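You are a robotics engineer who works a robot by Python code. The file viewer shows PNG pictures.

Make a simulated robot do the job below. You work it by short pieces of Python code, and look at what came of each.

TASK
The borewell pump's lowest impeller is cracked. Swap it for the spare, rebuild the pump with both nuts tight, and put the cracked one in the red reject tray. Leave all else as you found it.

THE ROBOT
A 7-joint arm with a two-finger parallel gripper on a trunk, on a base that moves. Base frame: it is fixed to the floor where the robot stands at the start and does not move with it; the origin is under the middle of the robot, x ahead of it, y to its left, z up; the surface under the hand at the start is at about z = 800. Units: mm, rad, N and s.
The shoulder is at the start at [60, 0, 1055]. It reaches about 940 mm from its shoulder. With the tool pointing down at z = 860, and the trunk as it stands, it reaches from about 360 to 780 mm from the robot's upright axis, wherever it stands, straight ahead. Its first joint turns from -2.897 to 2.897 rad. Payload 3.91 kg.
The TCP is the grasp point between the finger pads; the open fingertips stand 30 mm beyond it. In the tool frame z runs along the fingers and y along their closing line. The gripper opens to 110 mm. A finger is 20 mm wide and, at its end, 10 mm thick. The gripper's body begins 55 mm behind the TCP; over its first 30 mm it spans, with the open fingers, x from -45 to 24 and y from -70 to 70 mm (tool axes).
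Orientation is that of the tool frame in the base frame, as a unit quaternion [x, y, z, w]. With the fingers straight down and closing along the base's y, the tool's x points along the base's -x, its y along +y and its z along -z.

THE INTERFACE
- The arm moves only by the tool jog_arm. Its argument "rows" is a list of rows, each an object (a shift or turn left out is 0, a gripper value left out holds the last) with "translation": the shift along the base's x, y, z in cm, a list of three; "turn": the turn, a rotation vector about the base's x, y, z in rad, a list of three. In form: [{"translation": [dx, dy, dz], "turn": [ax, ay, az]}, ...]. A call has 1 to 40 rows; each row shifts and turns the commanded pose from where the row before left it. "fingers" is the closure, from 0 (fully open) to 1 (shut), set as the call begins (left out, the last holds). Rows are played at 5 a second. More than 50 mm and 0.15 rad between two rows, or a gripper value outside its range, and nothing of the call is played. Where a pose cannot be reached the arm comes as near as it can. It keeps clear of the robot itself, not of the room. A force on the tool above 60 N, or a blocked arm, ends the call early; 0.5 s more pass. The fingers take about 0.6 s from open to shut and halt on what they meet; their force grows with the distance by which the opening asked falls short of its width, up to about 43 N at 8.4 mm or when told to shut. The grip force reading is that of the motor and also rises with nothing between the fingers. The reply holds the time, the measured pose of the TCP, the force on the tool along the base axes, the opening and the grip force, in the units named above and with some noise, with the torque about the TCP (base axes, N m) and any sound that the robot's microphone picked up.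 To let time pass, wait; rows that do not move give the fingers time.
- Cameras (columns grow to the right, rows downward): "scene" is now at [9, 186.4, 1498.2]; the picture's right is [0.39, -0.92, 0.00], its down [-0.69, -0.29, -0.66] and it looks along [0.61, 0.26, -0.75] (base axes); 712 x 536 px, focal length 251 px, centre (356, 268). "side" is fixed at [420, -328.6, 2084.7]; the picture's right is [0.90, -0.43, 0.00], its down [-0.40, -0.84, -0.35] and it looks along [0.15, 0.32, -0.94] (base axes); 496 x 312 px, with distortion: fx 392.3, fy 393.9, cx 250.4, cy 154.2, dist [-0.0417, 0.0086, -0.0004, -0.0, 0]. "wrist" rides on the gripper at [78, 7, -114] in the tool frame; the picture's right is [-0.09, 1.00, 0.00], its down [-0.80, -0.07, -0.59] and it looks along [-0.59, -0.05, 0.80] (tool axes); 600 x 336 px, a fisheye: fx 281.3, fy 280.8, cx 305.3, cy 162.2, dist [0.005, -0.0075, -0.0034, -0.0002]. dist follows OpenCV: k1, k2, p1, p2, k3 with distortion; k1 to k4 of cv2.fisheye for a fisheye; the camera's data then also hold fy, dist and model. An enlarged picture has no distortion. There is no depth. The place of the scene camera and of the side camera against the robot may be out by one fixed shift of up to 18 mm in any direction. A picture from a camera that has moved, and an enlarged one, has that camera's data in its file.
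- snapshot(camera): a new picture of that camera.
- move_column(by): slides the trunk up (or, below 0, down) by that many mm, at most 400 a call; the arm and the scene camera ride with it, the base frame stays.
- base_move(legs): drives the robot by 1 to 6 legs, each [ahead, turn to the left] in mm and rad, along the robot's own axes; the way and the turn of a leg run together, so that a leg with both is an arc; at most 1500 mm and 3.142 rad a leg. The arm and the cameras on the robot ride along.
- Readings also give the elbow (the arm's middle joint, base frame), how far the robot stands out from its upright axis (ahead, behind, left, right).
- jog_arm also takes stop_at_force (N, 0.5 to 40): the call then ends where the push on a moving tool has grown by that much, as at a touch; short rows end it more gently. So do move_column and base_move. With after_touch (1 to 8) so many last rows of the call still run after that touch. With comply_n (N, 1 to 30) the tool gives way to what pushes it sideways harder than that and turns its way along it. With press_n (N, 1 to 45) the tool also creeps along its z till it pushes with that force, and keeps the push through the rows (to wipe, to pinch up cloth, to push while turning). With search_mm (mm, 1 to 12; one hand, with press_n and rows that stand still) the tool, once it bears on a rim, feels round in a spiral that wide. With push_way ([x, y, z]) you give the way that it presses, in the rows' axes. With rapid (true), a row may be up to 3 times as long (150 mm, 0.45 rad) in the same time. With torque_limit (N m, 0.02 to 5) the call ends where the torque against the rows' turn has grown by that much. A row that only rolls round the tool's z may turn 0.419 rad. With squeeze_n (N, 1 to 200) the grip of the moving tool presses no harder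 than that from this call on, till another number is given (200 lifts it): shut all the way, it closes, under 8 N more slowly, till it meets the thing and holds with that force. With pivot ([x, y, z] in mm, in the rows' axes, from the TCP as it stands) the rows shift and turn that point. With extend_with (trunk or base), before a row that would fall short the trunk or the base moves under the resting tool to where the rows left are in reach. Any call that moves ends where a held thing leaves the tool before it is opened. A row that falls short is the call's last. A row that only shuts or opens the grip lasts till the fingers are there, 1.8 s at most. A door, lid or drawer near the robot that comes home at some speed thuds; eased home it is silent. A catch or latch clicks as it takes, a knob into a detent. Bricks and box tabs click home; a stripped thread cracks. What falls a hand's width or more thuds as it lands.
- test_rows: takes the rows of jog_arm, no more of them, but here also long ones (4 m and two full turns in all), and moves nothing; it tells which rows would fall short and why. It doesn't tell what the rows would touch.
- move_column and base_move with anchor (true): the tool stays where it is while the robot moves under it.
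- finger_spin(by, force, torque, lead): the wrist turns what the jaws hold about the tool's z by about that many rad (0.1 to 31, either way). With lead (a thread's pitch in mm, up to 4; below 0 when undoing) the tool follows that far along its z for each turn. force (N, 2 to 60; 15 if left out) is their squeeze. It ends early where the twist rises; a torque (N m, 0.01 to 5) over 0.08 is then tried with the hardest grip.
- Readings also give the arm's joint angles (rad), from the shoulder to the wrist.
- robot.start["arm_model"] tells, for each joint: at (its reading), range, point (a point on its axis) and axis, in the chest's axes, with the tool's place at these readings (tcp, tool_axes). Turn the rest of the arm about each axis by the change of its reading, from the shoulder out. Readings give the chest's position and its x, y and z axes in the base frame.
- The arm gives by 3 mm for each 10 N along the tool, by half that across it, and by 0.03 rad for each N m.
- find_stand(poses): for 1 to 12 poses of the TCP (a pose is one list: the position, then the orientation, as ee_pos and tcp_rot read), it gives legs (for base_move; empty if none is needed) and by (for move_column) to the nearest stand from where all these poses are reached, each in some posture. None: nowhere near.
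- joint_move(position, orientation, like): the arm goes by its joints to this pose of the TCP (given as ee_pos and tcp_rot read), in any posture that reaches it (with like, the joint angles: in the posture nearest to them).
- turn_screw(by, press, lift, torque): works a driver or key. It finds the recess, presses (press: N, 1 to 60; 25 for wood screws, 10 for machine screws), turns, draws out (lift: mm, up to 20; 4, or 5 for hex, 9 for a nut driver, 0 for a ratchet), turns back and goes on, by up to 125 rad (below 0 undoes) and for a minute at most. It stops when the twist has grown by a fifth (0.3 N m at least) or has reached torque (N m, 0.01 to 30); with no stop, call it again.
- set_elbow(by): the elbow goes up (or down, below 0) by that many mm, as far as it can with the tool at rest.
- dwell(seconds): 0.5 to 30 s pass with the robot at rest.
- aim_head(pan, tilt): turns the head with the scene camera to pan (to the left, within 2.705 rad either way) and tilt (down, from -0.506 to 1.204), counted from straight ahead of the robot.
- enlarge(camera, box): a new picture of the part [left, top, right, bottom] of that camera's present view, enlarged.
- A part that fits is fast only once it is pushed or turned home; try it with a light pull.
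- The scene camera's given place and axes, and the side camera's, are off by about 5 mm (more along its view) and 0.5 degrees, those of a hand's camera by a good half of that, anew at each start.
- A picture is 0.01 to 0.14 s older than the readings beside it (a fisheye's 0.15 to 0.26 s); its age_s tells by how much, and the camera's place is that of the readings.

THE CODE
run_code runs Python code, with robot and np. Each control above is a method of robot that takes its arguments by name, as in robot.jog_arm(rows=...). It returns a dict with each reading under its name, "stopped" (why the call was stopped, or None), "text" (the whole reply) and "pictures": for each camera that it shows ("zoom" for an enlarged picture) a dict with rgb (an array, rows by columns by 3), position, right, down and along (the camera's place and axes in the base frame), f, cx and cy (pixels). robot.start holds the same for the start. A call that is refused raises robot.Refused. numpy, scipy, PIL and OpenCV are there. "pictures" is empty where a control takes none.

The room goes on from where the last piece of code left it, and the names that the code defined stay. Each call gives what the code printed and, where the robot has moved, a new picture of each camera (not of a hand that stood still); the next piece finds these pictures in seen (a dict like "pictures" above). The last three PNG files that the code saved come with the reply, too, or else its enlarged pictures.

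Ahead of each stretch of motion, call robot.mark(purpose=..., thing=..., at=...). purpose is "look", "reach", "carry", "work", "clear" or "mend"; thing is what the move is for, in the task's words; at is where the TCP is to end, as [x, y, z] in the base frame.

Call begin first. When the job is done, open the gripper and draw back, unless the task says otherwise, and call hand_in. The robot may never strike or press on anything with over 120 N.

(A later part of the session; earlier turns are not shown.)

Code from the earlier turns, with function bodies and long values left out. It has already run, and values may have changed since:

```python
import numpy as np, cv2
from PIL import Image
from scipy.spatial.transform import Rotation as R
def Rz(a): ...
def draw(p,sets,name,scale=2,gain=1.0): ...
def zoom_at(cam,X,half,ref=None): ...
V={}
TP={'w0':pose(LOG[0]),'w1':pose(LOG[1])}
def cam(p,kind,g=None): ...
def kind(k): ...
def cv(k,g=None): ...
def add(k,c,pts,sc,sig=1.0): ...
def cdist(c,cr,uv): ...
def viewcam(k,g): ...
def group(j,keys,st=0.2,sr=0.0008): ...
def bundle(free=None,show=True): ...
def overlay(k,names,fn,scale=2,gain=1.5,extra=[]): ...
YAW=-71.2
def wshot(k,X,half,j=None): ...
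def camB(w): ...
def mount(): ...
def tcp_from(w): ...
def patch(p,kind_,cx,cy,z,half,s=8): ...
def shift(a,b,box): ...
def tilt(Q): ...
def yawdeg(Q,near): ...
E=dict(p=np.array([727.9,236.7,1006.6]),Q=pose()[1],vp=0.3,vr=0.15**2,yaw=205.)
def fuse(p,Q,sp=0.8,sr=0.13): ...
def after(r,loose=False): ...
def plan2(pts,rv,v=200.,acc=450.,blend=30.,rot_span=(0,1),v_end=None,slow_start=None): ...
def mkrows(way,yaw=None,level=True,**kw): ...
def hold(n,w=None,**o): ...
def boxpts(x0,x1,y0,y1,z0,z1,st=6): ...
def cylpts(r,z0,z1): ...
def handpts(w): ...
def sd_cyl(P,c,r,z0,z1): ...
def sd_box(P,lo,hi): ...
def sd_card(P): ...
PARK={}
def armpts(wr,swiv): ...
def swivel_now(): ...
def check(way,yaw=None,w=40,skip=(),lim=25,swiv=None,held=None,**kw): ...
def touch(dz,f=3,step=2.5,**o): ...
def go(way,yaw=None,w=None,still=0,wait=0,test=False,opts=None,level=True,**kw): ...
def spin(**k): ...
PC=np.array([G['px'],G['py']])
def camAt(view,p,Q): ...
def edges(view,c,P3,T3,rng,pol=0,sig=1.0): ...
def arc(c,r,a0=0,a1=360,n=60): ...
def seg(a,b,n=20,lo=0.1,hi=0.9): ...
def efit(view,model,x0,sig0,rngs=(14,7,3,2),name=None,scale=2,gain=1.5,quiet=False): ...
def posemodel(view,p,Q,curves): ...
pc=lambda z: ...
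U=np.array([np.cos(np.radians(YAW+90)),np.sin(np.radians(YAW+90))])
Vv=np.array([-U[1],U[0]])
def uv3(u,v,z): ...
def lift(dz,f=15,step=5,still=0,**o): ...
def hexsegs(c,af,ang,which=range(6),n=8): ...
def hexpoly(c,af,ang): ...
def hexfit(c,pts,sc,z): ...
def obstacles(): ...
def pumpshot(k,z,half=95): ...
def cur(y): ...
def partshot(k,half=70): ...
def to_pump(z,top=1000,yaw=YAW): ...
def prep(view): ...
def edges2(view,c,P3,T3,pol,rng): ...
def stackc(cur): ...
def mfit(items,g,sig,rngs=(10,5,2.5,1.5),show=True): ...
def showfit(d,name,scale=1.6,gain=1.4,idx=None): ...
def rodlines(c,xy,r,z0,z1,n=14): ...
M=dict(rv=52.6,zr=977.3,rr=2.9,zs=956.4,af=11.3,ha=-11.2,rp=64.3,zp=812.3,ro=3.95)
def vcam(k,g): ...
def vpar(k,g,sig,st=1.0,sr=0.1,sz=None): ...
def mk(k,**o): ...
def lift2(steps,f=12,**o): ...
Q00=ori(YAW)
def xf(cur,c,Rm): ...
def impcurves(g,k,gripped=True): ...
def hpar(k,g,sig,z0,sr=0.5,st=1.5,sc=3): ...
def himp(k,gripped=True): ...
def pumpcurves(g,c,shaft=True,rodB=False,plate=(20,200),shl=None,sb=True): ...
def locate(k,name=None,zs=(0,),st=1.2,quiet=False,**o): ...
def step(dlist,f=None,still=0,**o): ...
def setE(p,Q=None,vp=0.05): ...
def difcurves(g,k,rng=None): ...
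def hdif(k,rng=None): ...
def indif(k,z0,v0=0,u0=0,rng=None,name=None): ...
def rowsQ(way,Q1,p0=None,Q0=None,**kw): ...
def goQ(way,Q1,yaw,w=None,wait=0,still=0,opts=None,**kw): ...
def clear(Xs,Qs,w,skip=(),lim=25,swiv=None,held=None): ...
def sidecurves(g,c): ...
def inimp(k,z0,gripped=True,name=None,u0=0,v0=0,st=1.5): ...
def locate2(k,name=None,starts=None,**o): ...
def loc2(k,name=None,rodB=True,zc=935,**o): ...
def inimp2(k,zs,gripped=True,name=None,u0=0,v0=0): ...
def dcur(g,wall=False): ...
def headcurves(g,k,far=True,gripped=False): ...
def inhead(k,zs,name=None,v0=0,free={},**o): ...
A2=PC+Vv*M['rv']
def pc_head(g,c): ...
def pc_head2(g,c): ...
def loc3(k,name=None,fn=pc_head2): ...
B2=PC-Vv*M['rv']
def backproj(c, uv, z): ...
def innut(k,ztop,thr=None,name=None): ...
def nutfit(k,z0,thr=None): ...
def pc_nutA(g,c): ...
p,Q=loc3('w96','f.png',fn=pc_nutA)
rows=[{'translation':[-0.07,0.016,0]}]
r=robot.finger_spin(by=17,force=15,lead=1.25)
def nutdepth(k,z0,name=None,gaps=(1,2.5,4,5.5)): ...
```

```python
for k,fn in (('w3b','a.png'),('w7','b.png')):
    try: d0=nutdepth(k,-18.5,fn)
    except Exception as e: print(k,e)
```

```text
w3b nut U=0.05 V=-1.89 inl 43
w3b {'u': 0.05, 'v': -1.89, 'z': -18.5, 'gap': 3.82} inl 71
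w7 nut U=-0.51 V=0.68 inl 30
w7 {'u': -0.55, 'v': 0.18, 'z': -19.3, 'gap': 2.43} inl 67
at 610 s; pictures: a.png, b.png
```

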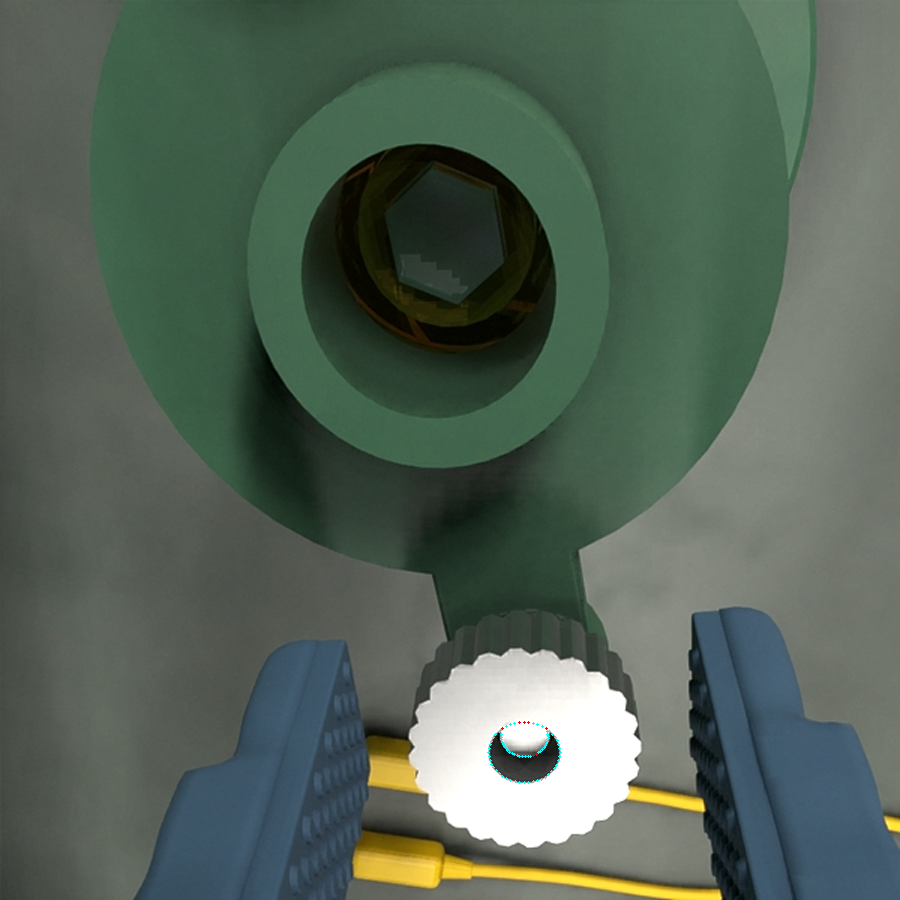

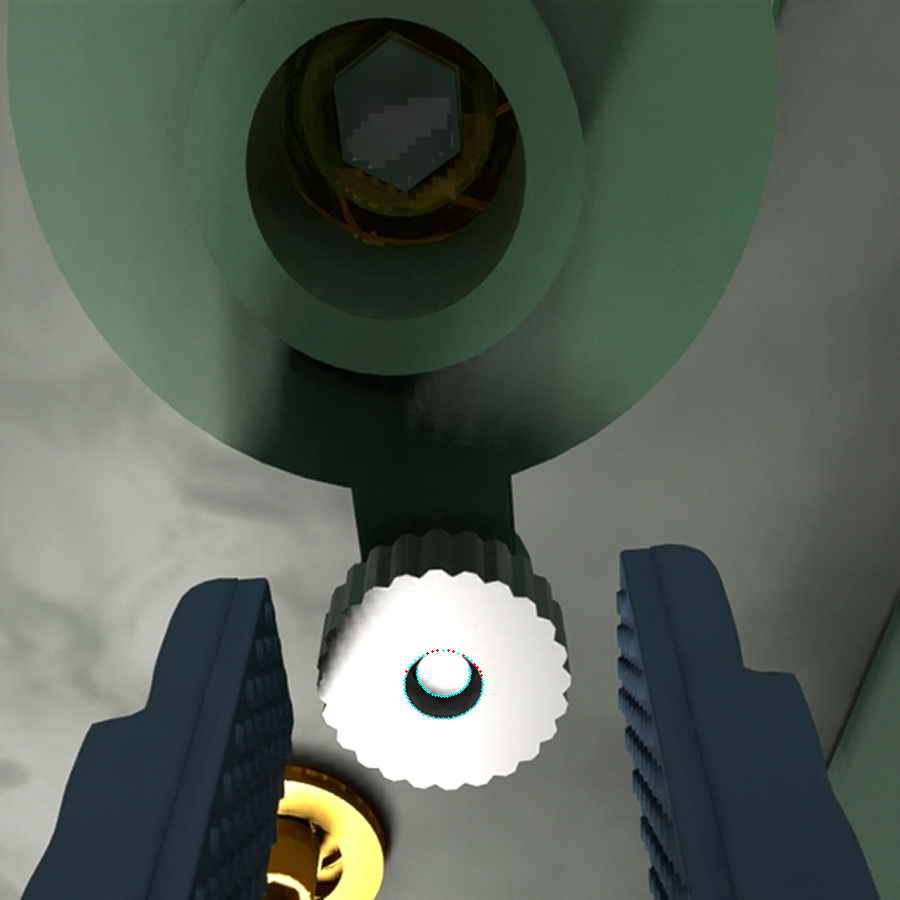

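```python
def spin2(**k):
    r=robot.finger_spin(**k)
    E['yaw']=yawdeg(R.from_quat(r['tcp_rot']),-71+np.degrees(1.4-r['joint angles'][6])); after(r,loose=True); print(r['joint angles']); return r
r=spin2(by=12,force=15,lead=1.25)
partshot('w100',45); d=nutdepth('w100',-18.5,'f.png')
wshot('w101',[PC[0],PC[1],960],125); TP['w101']=(E['p'].copy(),E['Q'])
V['c101']=zoom_at('scene',[PC[0],PC[1],940],40)
Image.fromarray(np.clip(np.asarray(V['c101']['rgb'])*1.4,0,255).astype(np.uint8)).save('b.png')
```

```text
t=663.9 est=[728.  237.2 996.5] yaw=-13.90 tilt=[-0.64, -0.08] read-pred=[-1.   0.8 -2.5] cam-pred=[-0.4  0.3 -3.2] w=41.8 ff=0.0 F=[0.8, -0.3, -0.4] T=[0.01, 0.01, 0.04] elbow=[419.5, 115.5, 1315.9]
     mean force: [0.07, 0.04, -0.08] | fingers rolled: 12.008 | strokes: 7
[-0.367, 0.721, -0.038, 1.288, 0.016, 1.136, 0.621]
w100 nut U=-0.37 V=-1.47 inl 41
w100 {'u': -0.35, 'v': -1.26, 'z': -18.15, 'gap': 1.76} inl 65
at 664 s; pictures: scene, wrist, side, f.png, b.png
```

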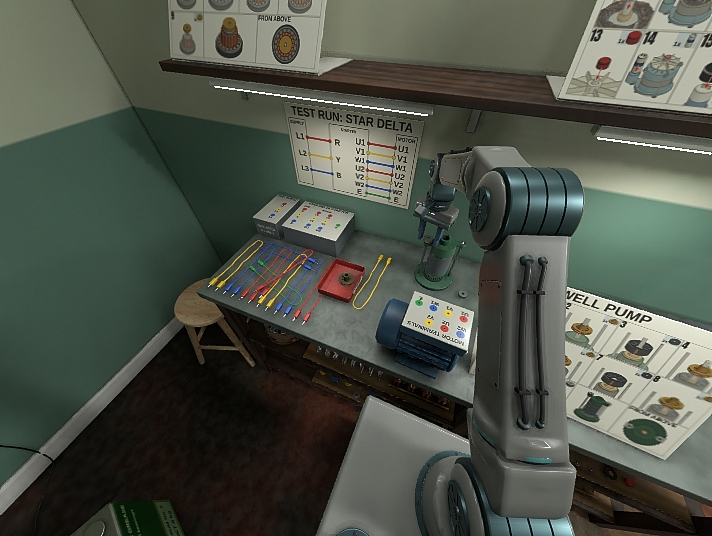

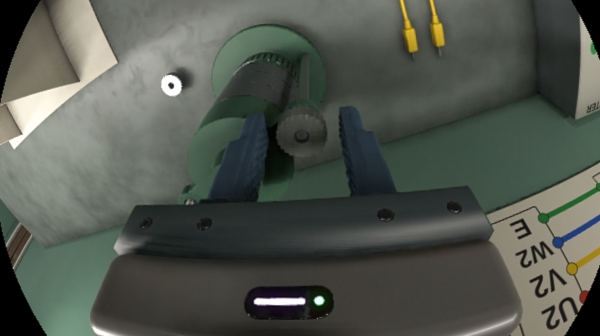

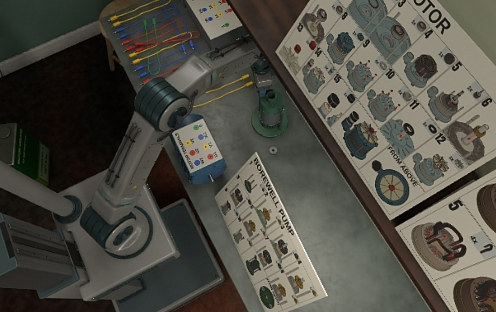

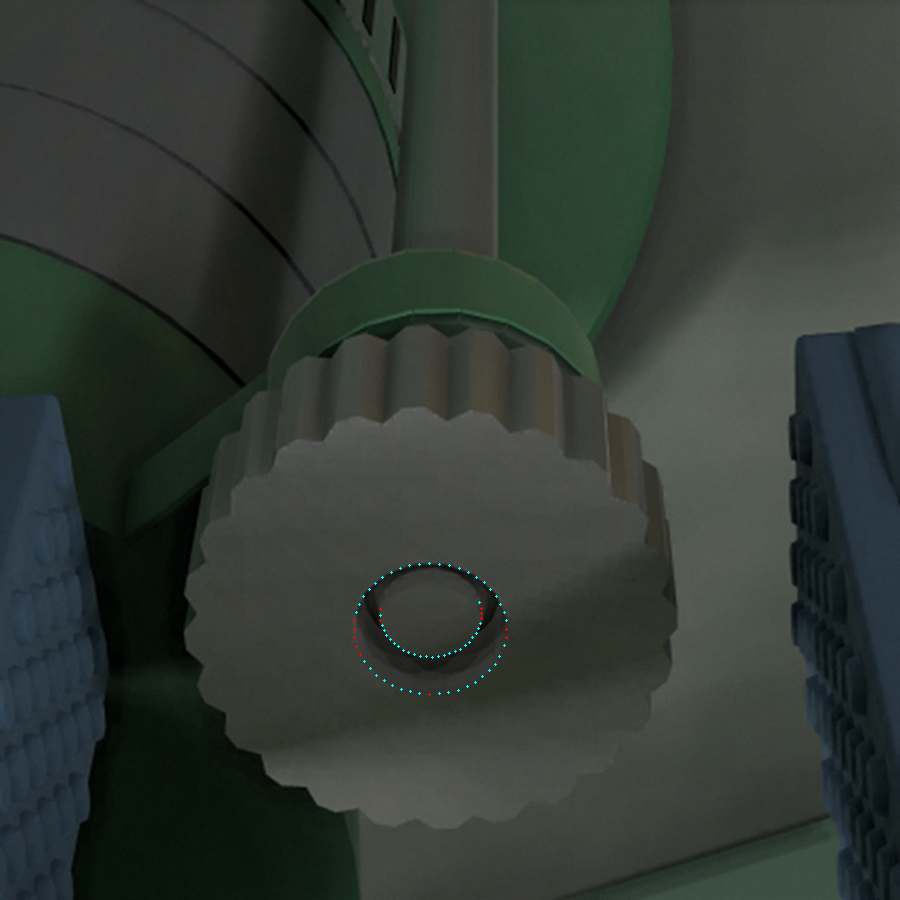

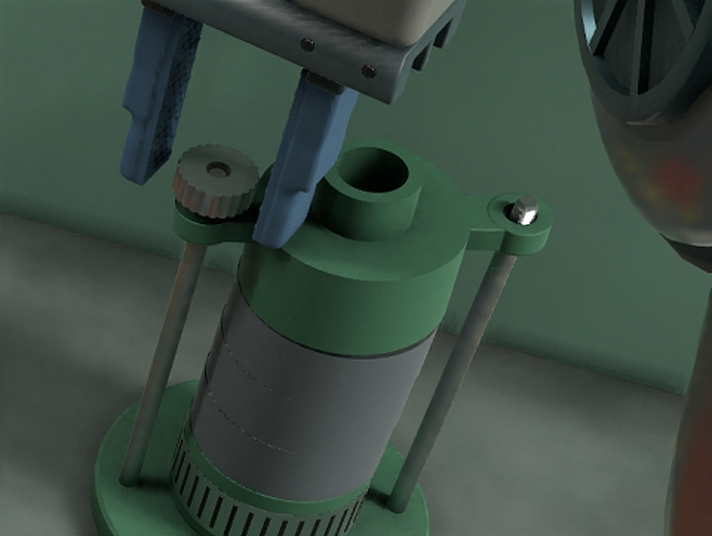

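```python
V['c102']=zoom_at('scene',[PC[0]+5,PC[1]-15,955],30)
Image.fromarray(np.clip(np.asarray(V['c102']['rgb'])*1.4,0,255).astype(np.uint8)).resize((1424,1072),Image.BICUBIC).save('a.png')
V['s102']=zoom_at('side',[PC[0],PC[1],930],35)
Image.fromarray(np.clip(np.asarray(V['s102']['rgb'])*1.4,0,255).astype(np.uint8)).resize((992,624),Image.BICUBIC).save('b.png')
Image.fromarray(np.clip(np.asarray(V['w101']['rgb'])*1.8,0,255).astype(np.uint8)).resize((1000,1000),Image.BICUBIC).save('c.png')
print({k:V[k]['rgb'].shape for k in ('c1','c2','c3','c4','c7','c12')})
```

```text
{'c1': (536, 712, 3), 'c2': (536, 712, 3), 'c3': (536, 712, 3), 'c4': (536, 712, 3), 'c7': (536, 712, 3), 'c12': (536, 712, 3)}
at 664 s; pictures: a.png, b.png, c.png
```

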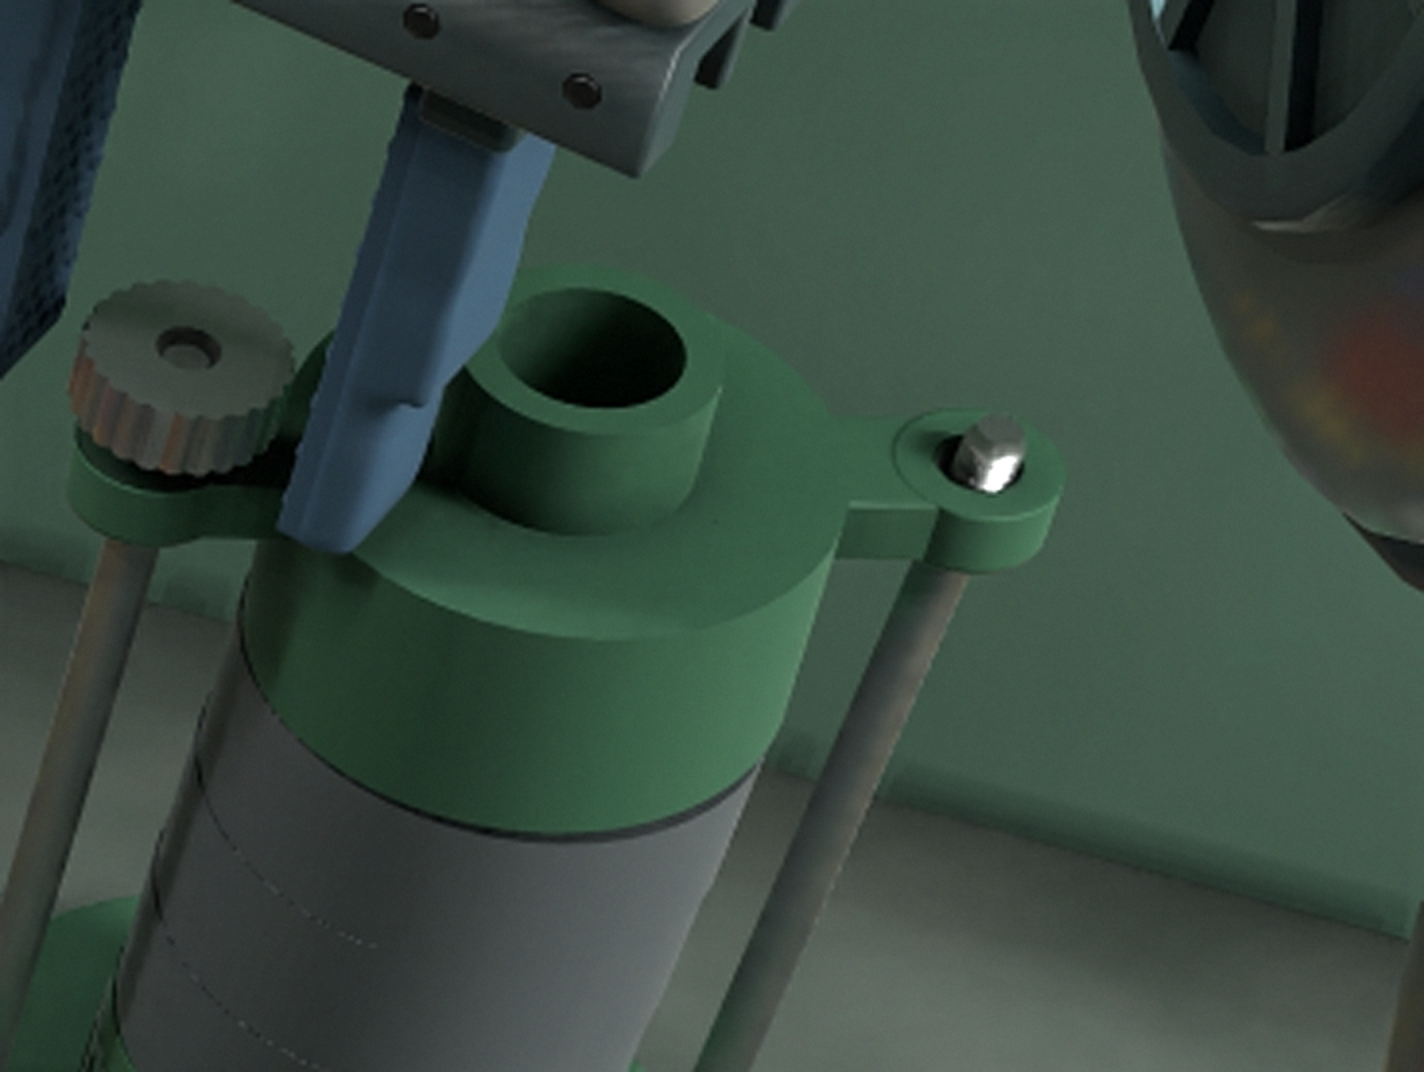

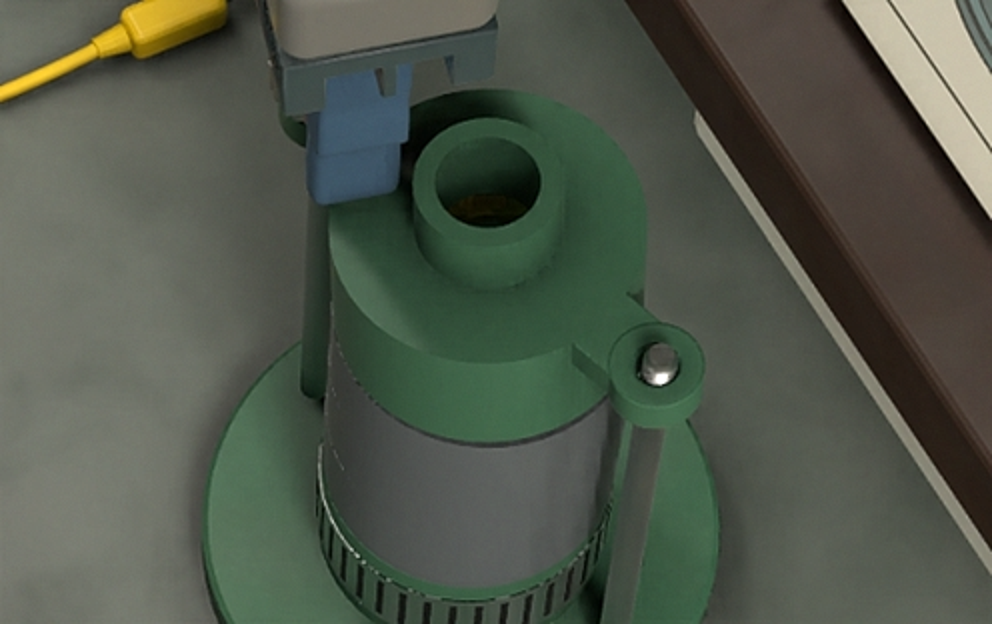

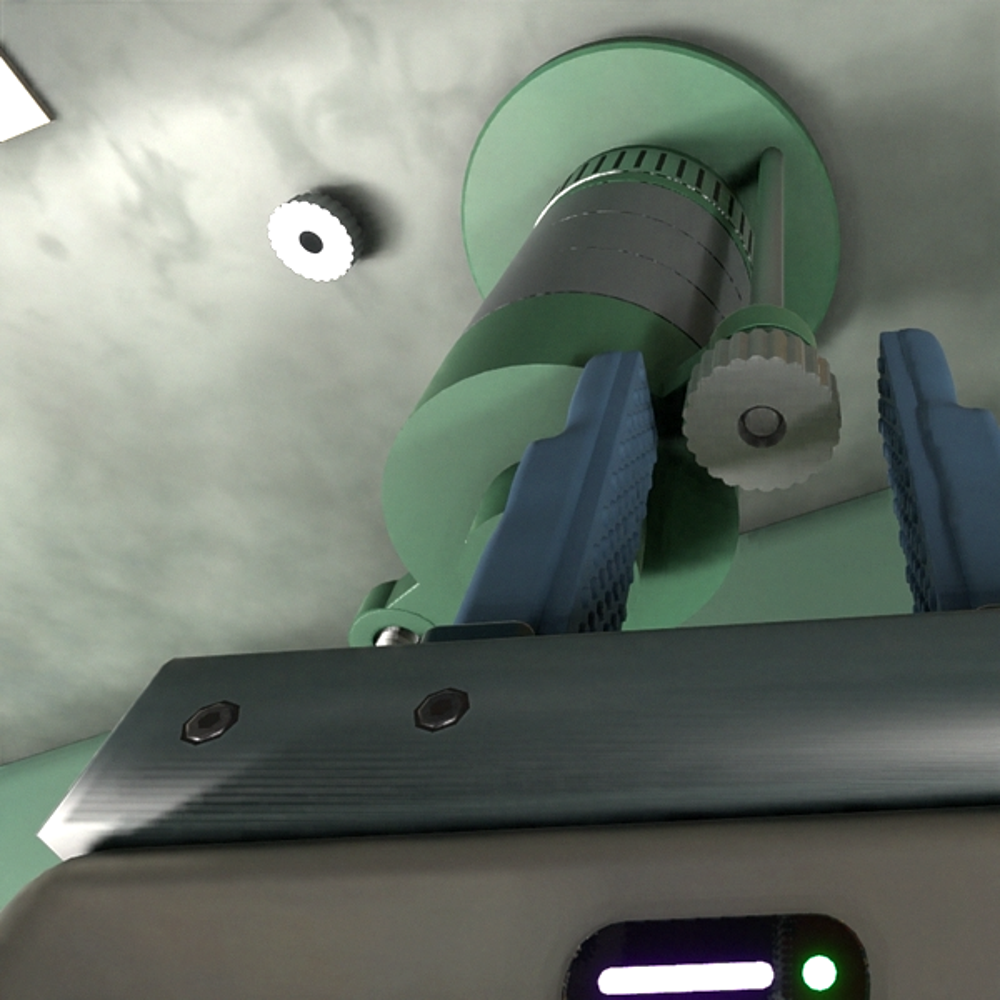

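```python
def tiltcurves(g,a0,withB=True):
    z=lambda h:(0,0,h); EB=np.r_[-Vv*52.5,36.0]
    hc=[arc(z(53.9),11.78,a0-60,a0+220,40),arc(z(53.9),16.82,a0-20,a0+110,24),arc(z(36),36.1,a0-25,a0+45,24),arc(z(0),36.1,a0-45,a0+50,30)]
    if withB: hc+=[arc(EB,10.5,a0-10,a0+170,30)]
    Rm=R.from_rotvec(np.radians(np.r_[-g['t']*U+g['t2']*Vv,0]))
    hc=xf(hc,np.r_[PC+g['hv']*Vv,928.1+g['dz']],Rm)
    fx=[arc((*PC,M['zp']),M['rp'],a0-80,a0+80,40)]
    return hc
def showcur(k,g,fn,scale=2,a0=None):
    c=cv(k); a0=np.degrees(np.arctan2(*(np.array(c['position'])[:2]-PC)[::-1]))
    off=np.array(c['right'])*g['ox']+np.array(c['down'])*g['oy']
    S=[(a[0]+off,(255,255,0)) for a in tiltcurves(g,a0)]+[(arc((*B2,977.3),2.9)[0]+off,(255,0,0)),(arc((*PC,928.3),36.1,a0-45,a0+50)[0]+off,(255,0,0)),(arc((*PC,902.3),36.1,a0-65,a0)[0]+off,(255,0,0)),(arc((*A2,979.05),14)[0]+off,(0,255,255)),(arc((*A2,977.3),2.9)[0]+off,(255,0,0))]
    draw(c,S,fn,scale,1.5)
def tiltfit(k,name=None,ox=0,oy=0,nutA=True):
    c=cv(k); a0=np.degrees(np.arctan2(*(np.array(c['position'])[:2]-PC)[::-1])); best=None
    def fn(g):
        off=np.array(c['right'])*g['ox']+np.array(c['down'])*g['oy']
        cur=tiltcurves(g,a0)+[arc((*B2,977.3),2.9,n=16)]+rodlines(c,B2,3.9,905,940,10)
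        return c,[(a[0]+off,)+tuple(a[1:]) for a in cur]
    for t0 in (0,1,2):
      for dx,dy in ((0,0),(1,0),(-1,0),(0,1),(0,-1)):
        g=dict(t=t0,t2=0,dz=t0*0.63,hv=t0*0.1,ox=ox+dx,oy=oy+dy); sig=dict(t=2,t2=0.4,dz=1.5,hv=0.5,ox=3,oy=3)
        d=mfit([(V[k],fn)],g,sig,rngs=(8,5,3,2),show=False); n=int(d['_pts'][0][2].sum())
        if best is None or n>best[0]: best=(n,d)
    n,d=best; print(k,{a:round(float(d[a]),2) for a in sig},'inl',n,'/',len(d['_pts'][0][2]))
    if name: showcur(k,d,name)
    return d
d1=tiltfit('c102','a.png'); d2=tiltfit('s102','b.png')
```

```text
c102 {'t': 3.27, 't2': -0.1, 'dz': 3.66, 'hv': -0.64, 'ox': -0.35, 'oy': 1.03} inl 145 / 184
s102 {'t': 3.84, 't2': 0.47, 'dz': 1.9, 'hv': -0.74, 'ox': 0.34, 'oy': 0.73} inl 124 / 184
at 664 s; pictures: a.png, b.png
```

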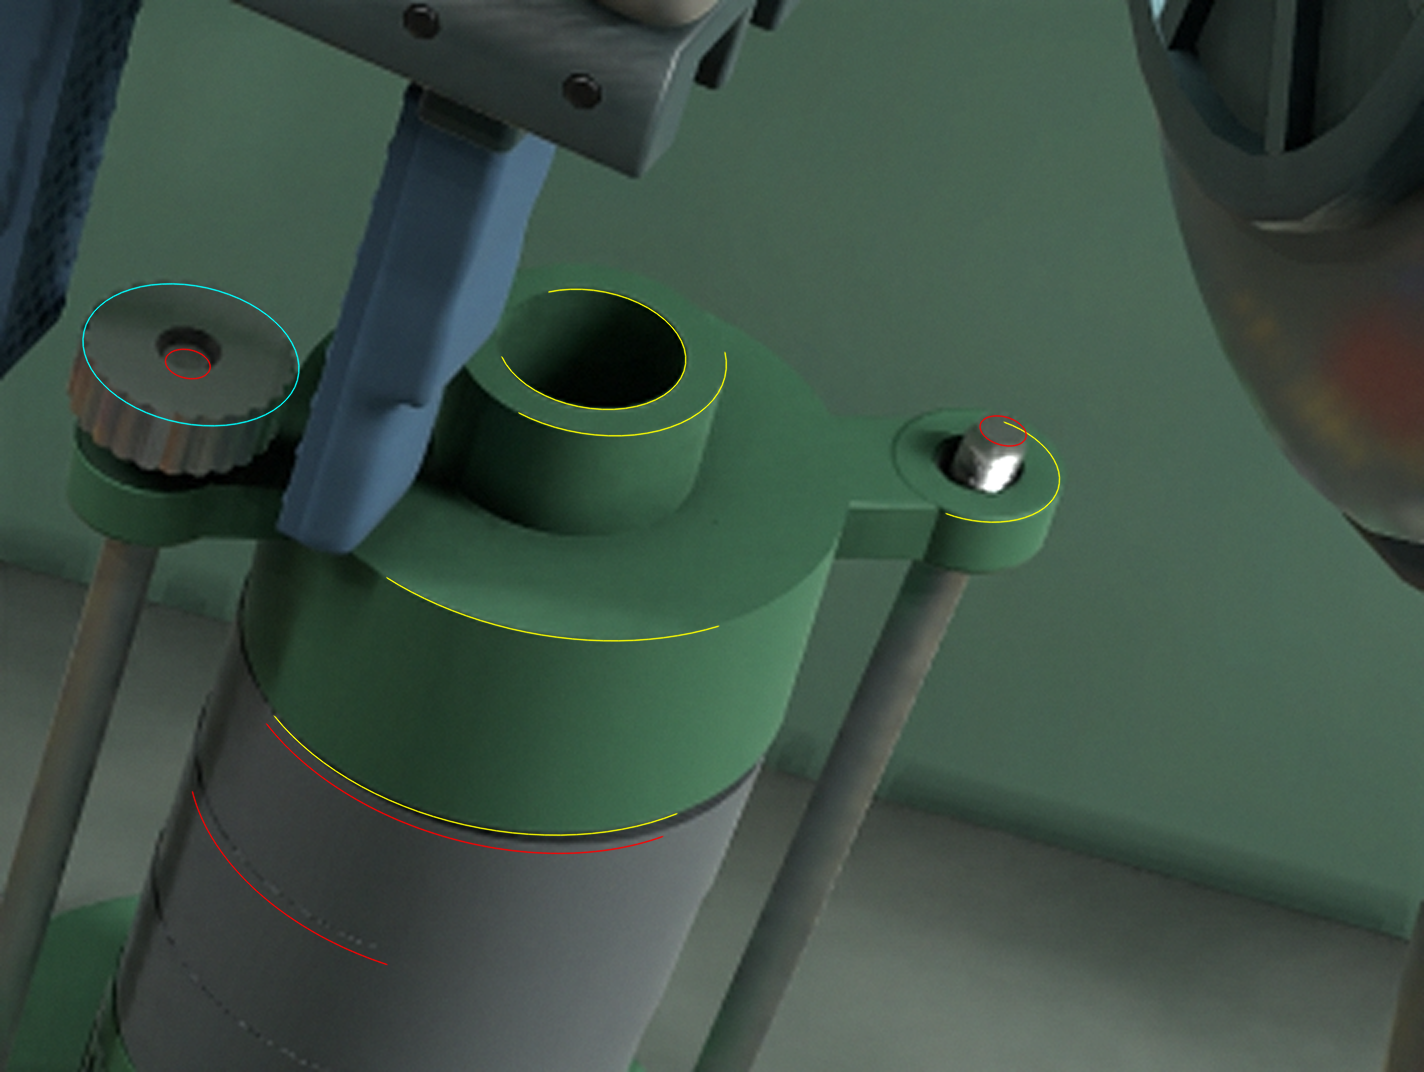

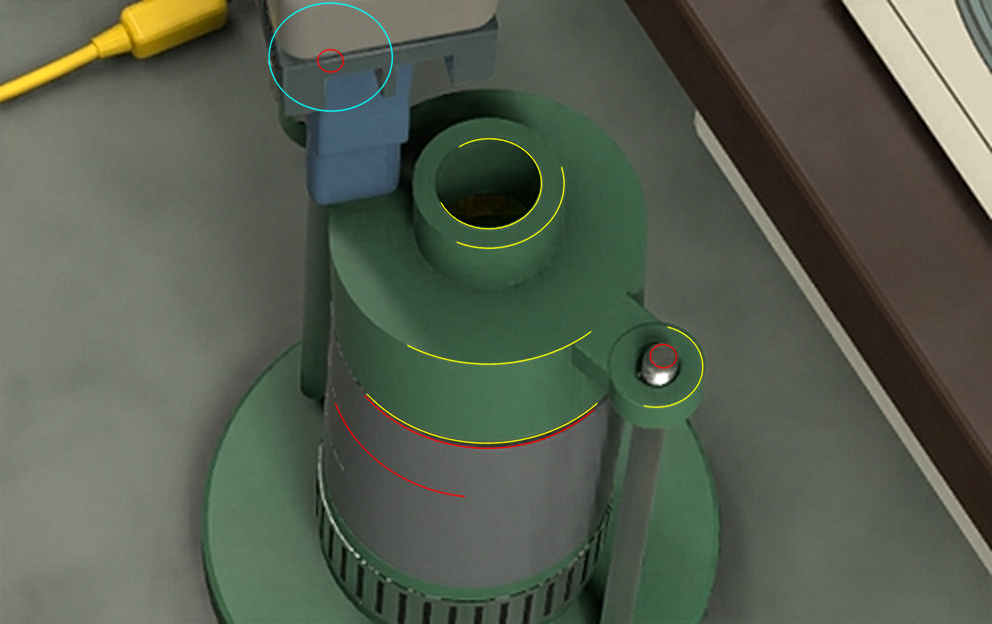

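```python
robot.mark(purpose='mend',thing='left nut (run down too far, tipping the head)',at=[float(a) for a in E['p']+[0,0,1]])
dv=E['Q'].apply([-1.0,-0.3,0])+[0,0,0.6]
r=robot.jog_arm(rows=[{'translation':[float(a) for a in dv/10]}]+[{'translation':[0,0,0]}]*3,fingers=1.0,squeeze_n=200); E['p']=E['p']+dv; after(r)
def roll(angs,lead=1.25,**o):
    # angs: about base z (counter-clockwise from above is +), the tool follows the thread
    rows=[{'translation':[0,0,float(a/(2*np.pi)*lead/10)],'turn':[0,0,float(a)]} for a in angs]+[{'translation':[0,0,0]}]*o.pop('still',0)
    y0=E['yaw']; r=robot.jog_arm(rows=rows,**o); s=float(np.sum(angs))
    E['Q']=Rz(s)*E['Q']; E['p']=E['p']+[0,0,s/(2*np.pi)*lead]; E['vp']+=0.3; E['vr']+=0.01
    E['yaw']=yawdeg(R.from_quat(r['tcp_rot']),-71+np.degrees(1.4-r['joint angles'][6])); after(r,loose='press_n' in o); print('rolled %.1f deg'%(E['yaw']-y0),r['joint angles']); return r
if not r['stopped']:
    r=roll([0.2,0.35,0.4,0.4,0.4,0.4,0.35,0.25,0.1],still=2)
    partshot('w103',45); d=nutdepth('w103',-18.5)
    V['c103']=zoom_at('scene',[PC[0]+5,PC[1]-15,955],30)
    Image.fromarray(np.clip(np.asarray(V['c103']['rgb'])*1.4,0,255).astype(np.uint8)).resize((1424,1072),Image.BICUBIC).save('a.png')
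    V['s103']=zoom_at('side',[PC[0],PC[1],930],35)
    Image.fromarray(np.clip(np.asarray(V['s103']['rgb'])*1.4,0,255).astype(np.uint8)).resize((992,624),Image.BICUBIC).save('b.png')
```

```text
t=664.8 est=[728.6 236.7 996.6] yaw=-13.91 tilt=[-0.66, -0.06] read-pred=[-0.1  0.1 -0.8] cam-pred=[-1.   0.  -1.3] w=26.7 ff=42.8 F=[-1.4, 0.7, -0.8] T=[-0.01, -0.03, 0.0] elbow=[418.8, 119.4, 1314.4]
     mean force: [-1.01, 1.37, 0.11]
t=667.1 est=[728.3 236.8 996.7] yaw=149.60 tilt=[0.57, -0.19] read-pred=[-0.2 -0.3 -0.4] cam-pred=[-0.8  0.9 -1.4] w=26.7 ff=43.0 F=[-4.4, 0.2, 0.0] T=[0.02, 0.03, -0.05] elbow=[451.0, 39.3, 1299.3]
     mean force: [-4.83, -0.3, -0.28]
rolled 163.5 deg [0.005, 0.785, 0.593, 1.297, -0.435, 1.18, -1.951]
w103 nut U=-0.00 V=-0.62 inl 40
w103 {'u': -0.03, 'v': -0.9, 'z': -18.94, 'gap': 2.19} inl 61
at 667 s; pictures: scene, wrist, side, a.png, b.png
```

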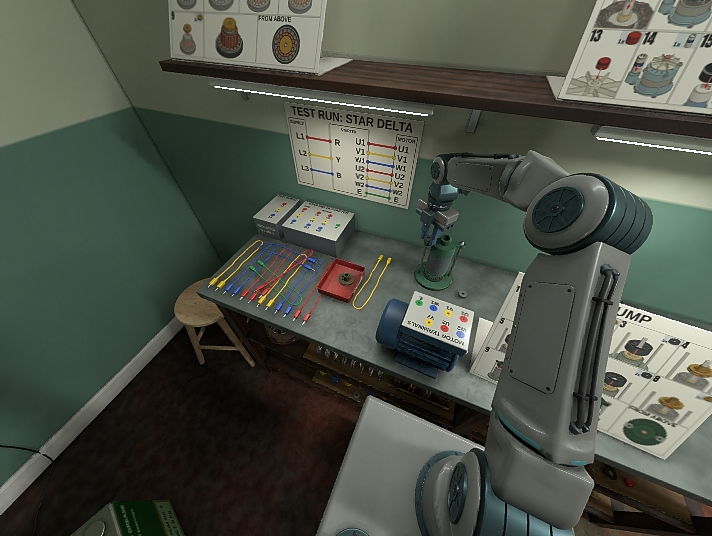

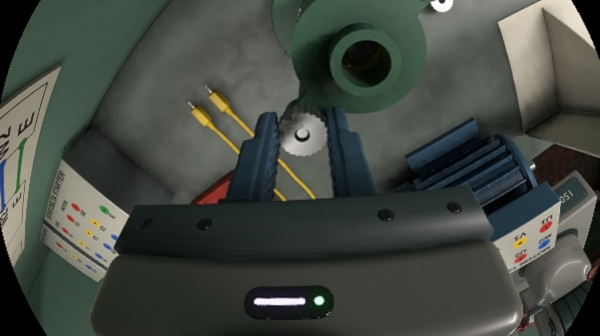

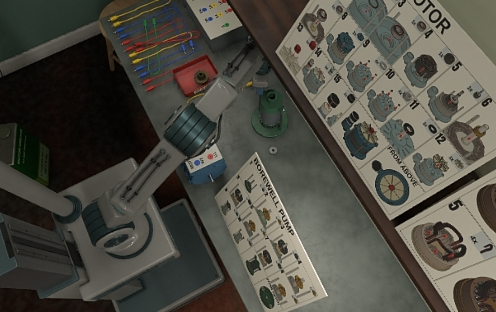

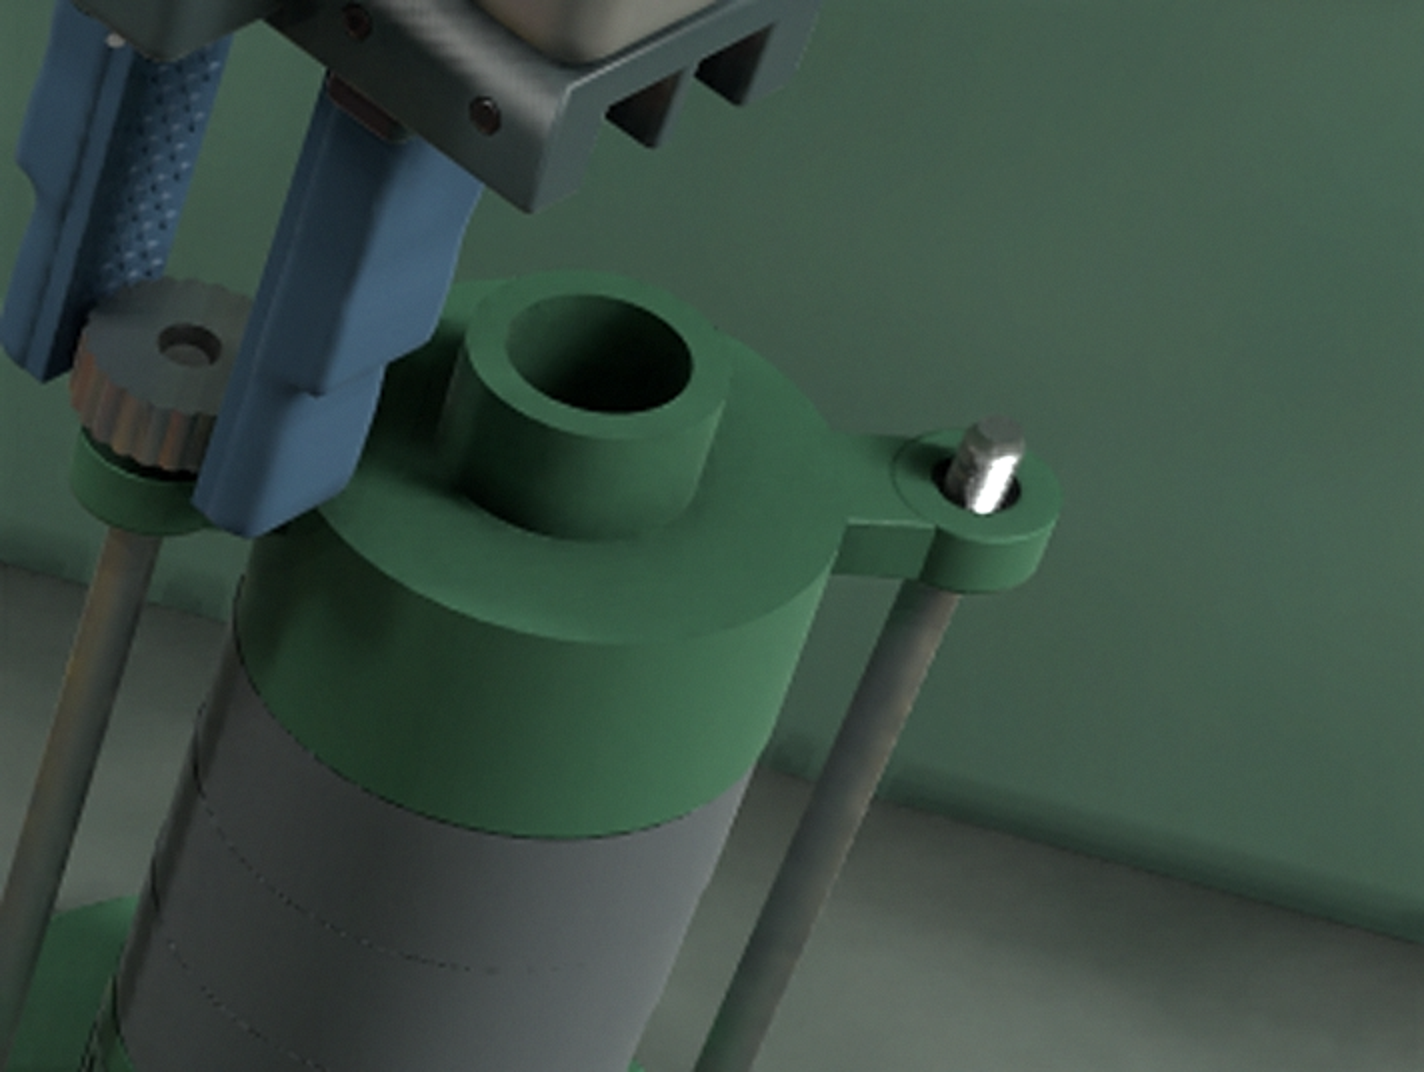

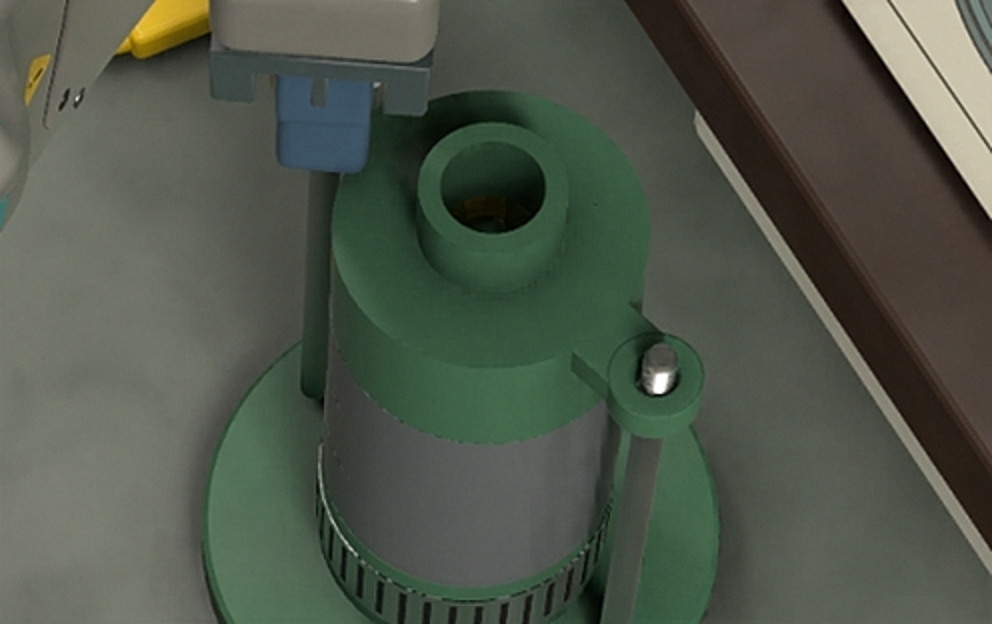

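```python
NB=np.array([702.3,75.5]); PARK['nutAon']=(tuple(A2),14,178)
Ek=E['p'].copy(); E['p']=np.r_[A2,1018]
way=[uv3(-62,5,1022),(NB[0],NB[1],985),(NB[0],NB[1],856)]
kw=dict(blend=[50,45],v=180,rot_span=(0,0.72))
for s in (-25,-10,0,10): check(way,19,40,lim=45,swiv=np.radians(s),**kw)
print(len(mkrows(way,19,**kw)[0]),np.degrees(swivel_now()))
E['p']=Ek
```

```text
swivel -25 finger-spout 6 at [696, 178, 1018]; cam-card 8 at [702, 76, 950]; finger-nutAon 9 at [722, 227, 1018]; finger-nutB 11 at [702, 76, 856]; finger-rodA 12 at [713, 214, 1019]; finger-stack 18 at [691, 146, 1011]; body-stack 25 at [702, 76, 893]; finger-plate 27 at [702, 76, 856]; arm-card 30 at [702, 76, 856]; body-rodB 31 at [702, 76, 893]; finger-shaft 34 at [696, 178, 1018]; finger-rodB 34 at [693, 125, 1004]; arm-shelf 36 at [728, 236, 1018]; arm-lampR 43 at [697, 104, 995]; body-spout 44 at [702, 76, 893]
swivel -10 finger-spout 6 at [696, 178, 1018]; cam-card 8 at [702, 76, 950]; finger-nutAon 9 at [722, 227, 1018]; finger-nutB 11 at [702, 76, 856]; finger-rodA 12 at [713, 214, 1019]; finger-stack 18 at [691, 146, 1011]; body-stack 25 at [702, 76, 893]; finger-plate 27 at [702, 76, 856]; body-rodB 31 at [702, 76, 893]; finger-shaft 34 at [696, 178, 1018]; finger-rodB 34 at [693, 125, 1004]; arm-shelf 35 at [728, 236, 1018]; arm-card 38 at [702, 76, 856]; body-spout 44 at [702, 76, 893]
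swivel 0 finger-spout 6 at [696, 178, 1018]; cam-card 8 at [702, 76, 950]; finger-nutAon 9 at [722, 227, 1018]; finger-nutB 11 at [702, 76, 856]; finger-rodA 12 at [713, 214, 1019]; finger-stack 18 at [691, 146, 1011]; body-stack 25 at [702, 76, 893]; finger-plate 27 at [702, 76, 856]; body-rodB 31 at [702, 76, 893]; finger-shaft 34 at [696, 178, 1018]; finger-rodB 34 at [693, 125, 1004]; arm-shelf 37 at [728, 236, 1018]; arm-card 43 at [702, 76, 856]; body-spout 44 at [702, 76, 893]
swivel 10 finger-spout 6 at [696, 178, 1018]; cam-card 8 at [702, 76, 950]; finger-nutAon 9 at [722, 227, 1018]; finger-nutB 11 at [702, 76, 856]; finger-rodA 12 at [713, 214, 1019]; finger-stack 18 at [691, 146, 1011]; body-stack 25 at [702, 76, 893]; finger-plate 27 at [702, 76, 856]; body-rodB 31 at [702, 76, 893]; finger-shaft 34 at [696, 178, 1018]; finger-rodB 34 at [693, 125, 1004]; arm-shelf 40 at [722, 227, 1018]; body-spout 44 at [702, 76, 893]
20 -25.65662999343068
at 667 s; pictures: none, as the robot has not moved
```

```python
Ek=E['p'].copy(); E['p']=np.r_[A2,1022]
way=[uv3(-68,5,1026),(NB[0],NB[1],995),(NB[0],NB[1],833)]
kw=dict(blend=[50,45],v=180,rot_span=(0,0.55))
for y in (5,-5,-15,-30): print(y,end=' '); check(way,y,40,lim=36,swiv=np.radians(-5),skip=('nutB',),**kw)
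E['p']=Ek
```

```text
5 swivel -5 finger-spout 12 at [695, 185, 1023]; finger-nutAon 13 at [722, 228, 1022]; finger-rodA 16 at [715, 218, 1023]; body-stack 20 at [702, 76, 903]; finger-plate 20 at [702, 76, 833]; finger-stack 26 at [687, 152, 1019]; arm-card 29 at [702, 76, 833]; arm-shelf 33 at [728, 236, 1022]; body-rodB 34 at [702, 76, 833]
-5 swivel -5 finger-spout 12 at [695, 187, 1024]; finger-nutAon 13 at [722, 228, 1022]; finger-rodA 16 at [715, 219, 1023]; finger-plate 20 at [702, 76, 833]; body-stack 20 at [702, 76, 905]; finger-stack 26 at [687, 157, 1020]; body-rodB 27 at [702, 76, 905]; arm-card 29 at [702, 76, 833]; arm-shelf 33 at [728, 236, 1022]
-15 swivel -5 finger-spout 12 at [696, 189, 1024]; finger-nutAon 13 at [723, 228, 1022]; finger-rodA 16 at [716, 219, 1023]; body-rodB 20 at [702, 76, 906]; finger-plate 20 at [702, 76, 833]; body-stack 24 at [702, 76, 906]; finger-stack 27 at [688, 160, 1020]; arm-card 29 at [702, 76, 833]; arm-shelf 33 at [728, 236, 1022]
-30 swivel -5 finger-spout 12 at [695, 186, 1024]; finger-nutAon 13 at [723, 229, 1022]; finger-rodA 16 at [717, 220, 1023]; finger-plate 20 at [702, 76, 833]; body-rodB 20 at [702, 76, 905]; body-stack 23 at [702, 76, 905]; finger-stack 27 at [688, 160, 1020]; arm-card 29 at [702, 76, 833]; arm-shelf 33 at [728, 236, 1022]
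at 667 s; pictures: none, as the robot has not moved
```

```python
robot.mark(purpose='clear',thing='left nut',at=[float(a) for a in np.r_[A2,1022]])
r=go([np.r_[A2,1022]],E['yaw'],w=38,wait=3,v=100,slow_start=(10,50))
if not r['stopped']:
    robot.mark(purpose='reach',thing='right nut',at=[NB[0],NB[1],833])
    way=[uv3(-68,5,1026),(NB[0],NB[1],995),(NB[0],NB[1],856)]
    kw=dict(blend=[50,45],v=180,rot_span=(0,0.6))
    check(way,0,40,lim=30,swiv=np.radians(-10),**kw)
    r=go(way,0,still=2,**kw)
    partshot('w104',50); x=nutfit('w104',-41.5); innut('w104',x[2],name='f.png'); print(r['joint angles'],np.degrees(swivel_now()))
```

```text
t=669.4 est=[ 727.9  235.8 1023.3] yaw=149.49 tilt=[0.23, -0.09] read-pred=[0.1 0.3 2.9] cam-pred=[0.5 1.1 3.3] w=37.9 ff=0.1 F=[0.1, 0.3, -0.6] T=[-0.05, 0.0, 0.02] elbow=[443.8, 37.0, 1309.9]
swivel -10 finger-nutB 11 at [702, 76, 856]; finger-spout 12 at [695, 186, 1024]; finger-nutAon 14 at [723, 229, 1024]; finger-rodA 17 at [715, 219, 1024]; body-stack 19 at [702, 76, 891]; finger-plate 24 at [702, 76, 856]; finger-stack 26 at [687, 154, 1019]
t=674.8 est=[702.3  75.1 855.8] yaw=-0.05 tilt=[0.0, 0.06] read-pred=[ 0.6 -1.   0.4] cam-pred=[-0.7 -1.2 -1.3] w=37.9 ff=0.1 F=[-0.4, 0.1, 0.0] T=[0.0, 0.03, -0.02] elbow=[450.6, 42.0, 1304.6]
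     mean force: [-0.42, -0.46, 0.1]
w104 nut U=1.41 V=-0.33 inl 38
w104 U,V,Ztop [1.39, -0.7, -42.27] n 180 97 mean res 0.0 -0.03
w104 nut U=1.37 V=-0.70 inl 43
[-0.072, 0.763, 0.009, 1.672, -0.009, 0.709, 0.134] -0.13121919373678295
at 675 s; pictures: scene, wrist, side, f.png
```

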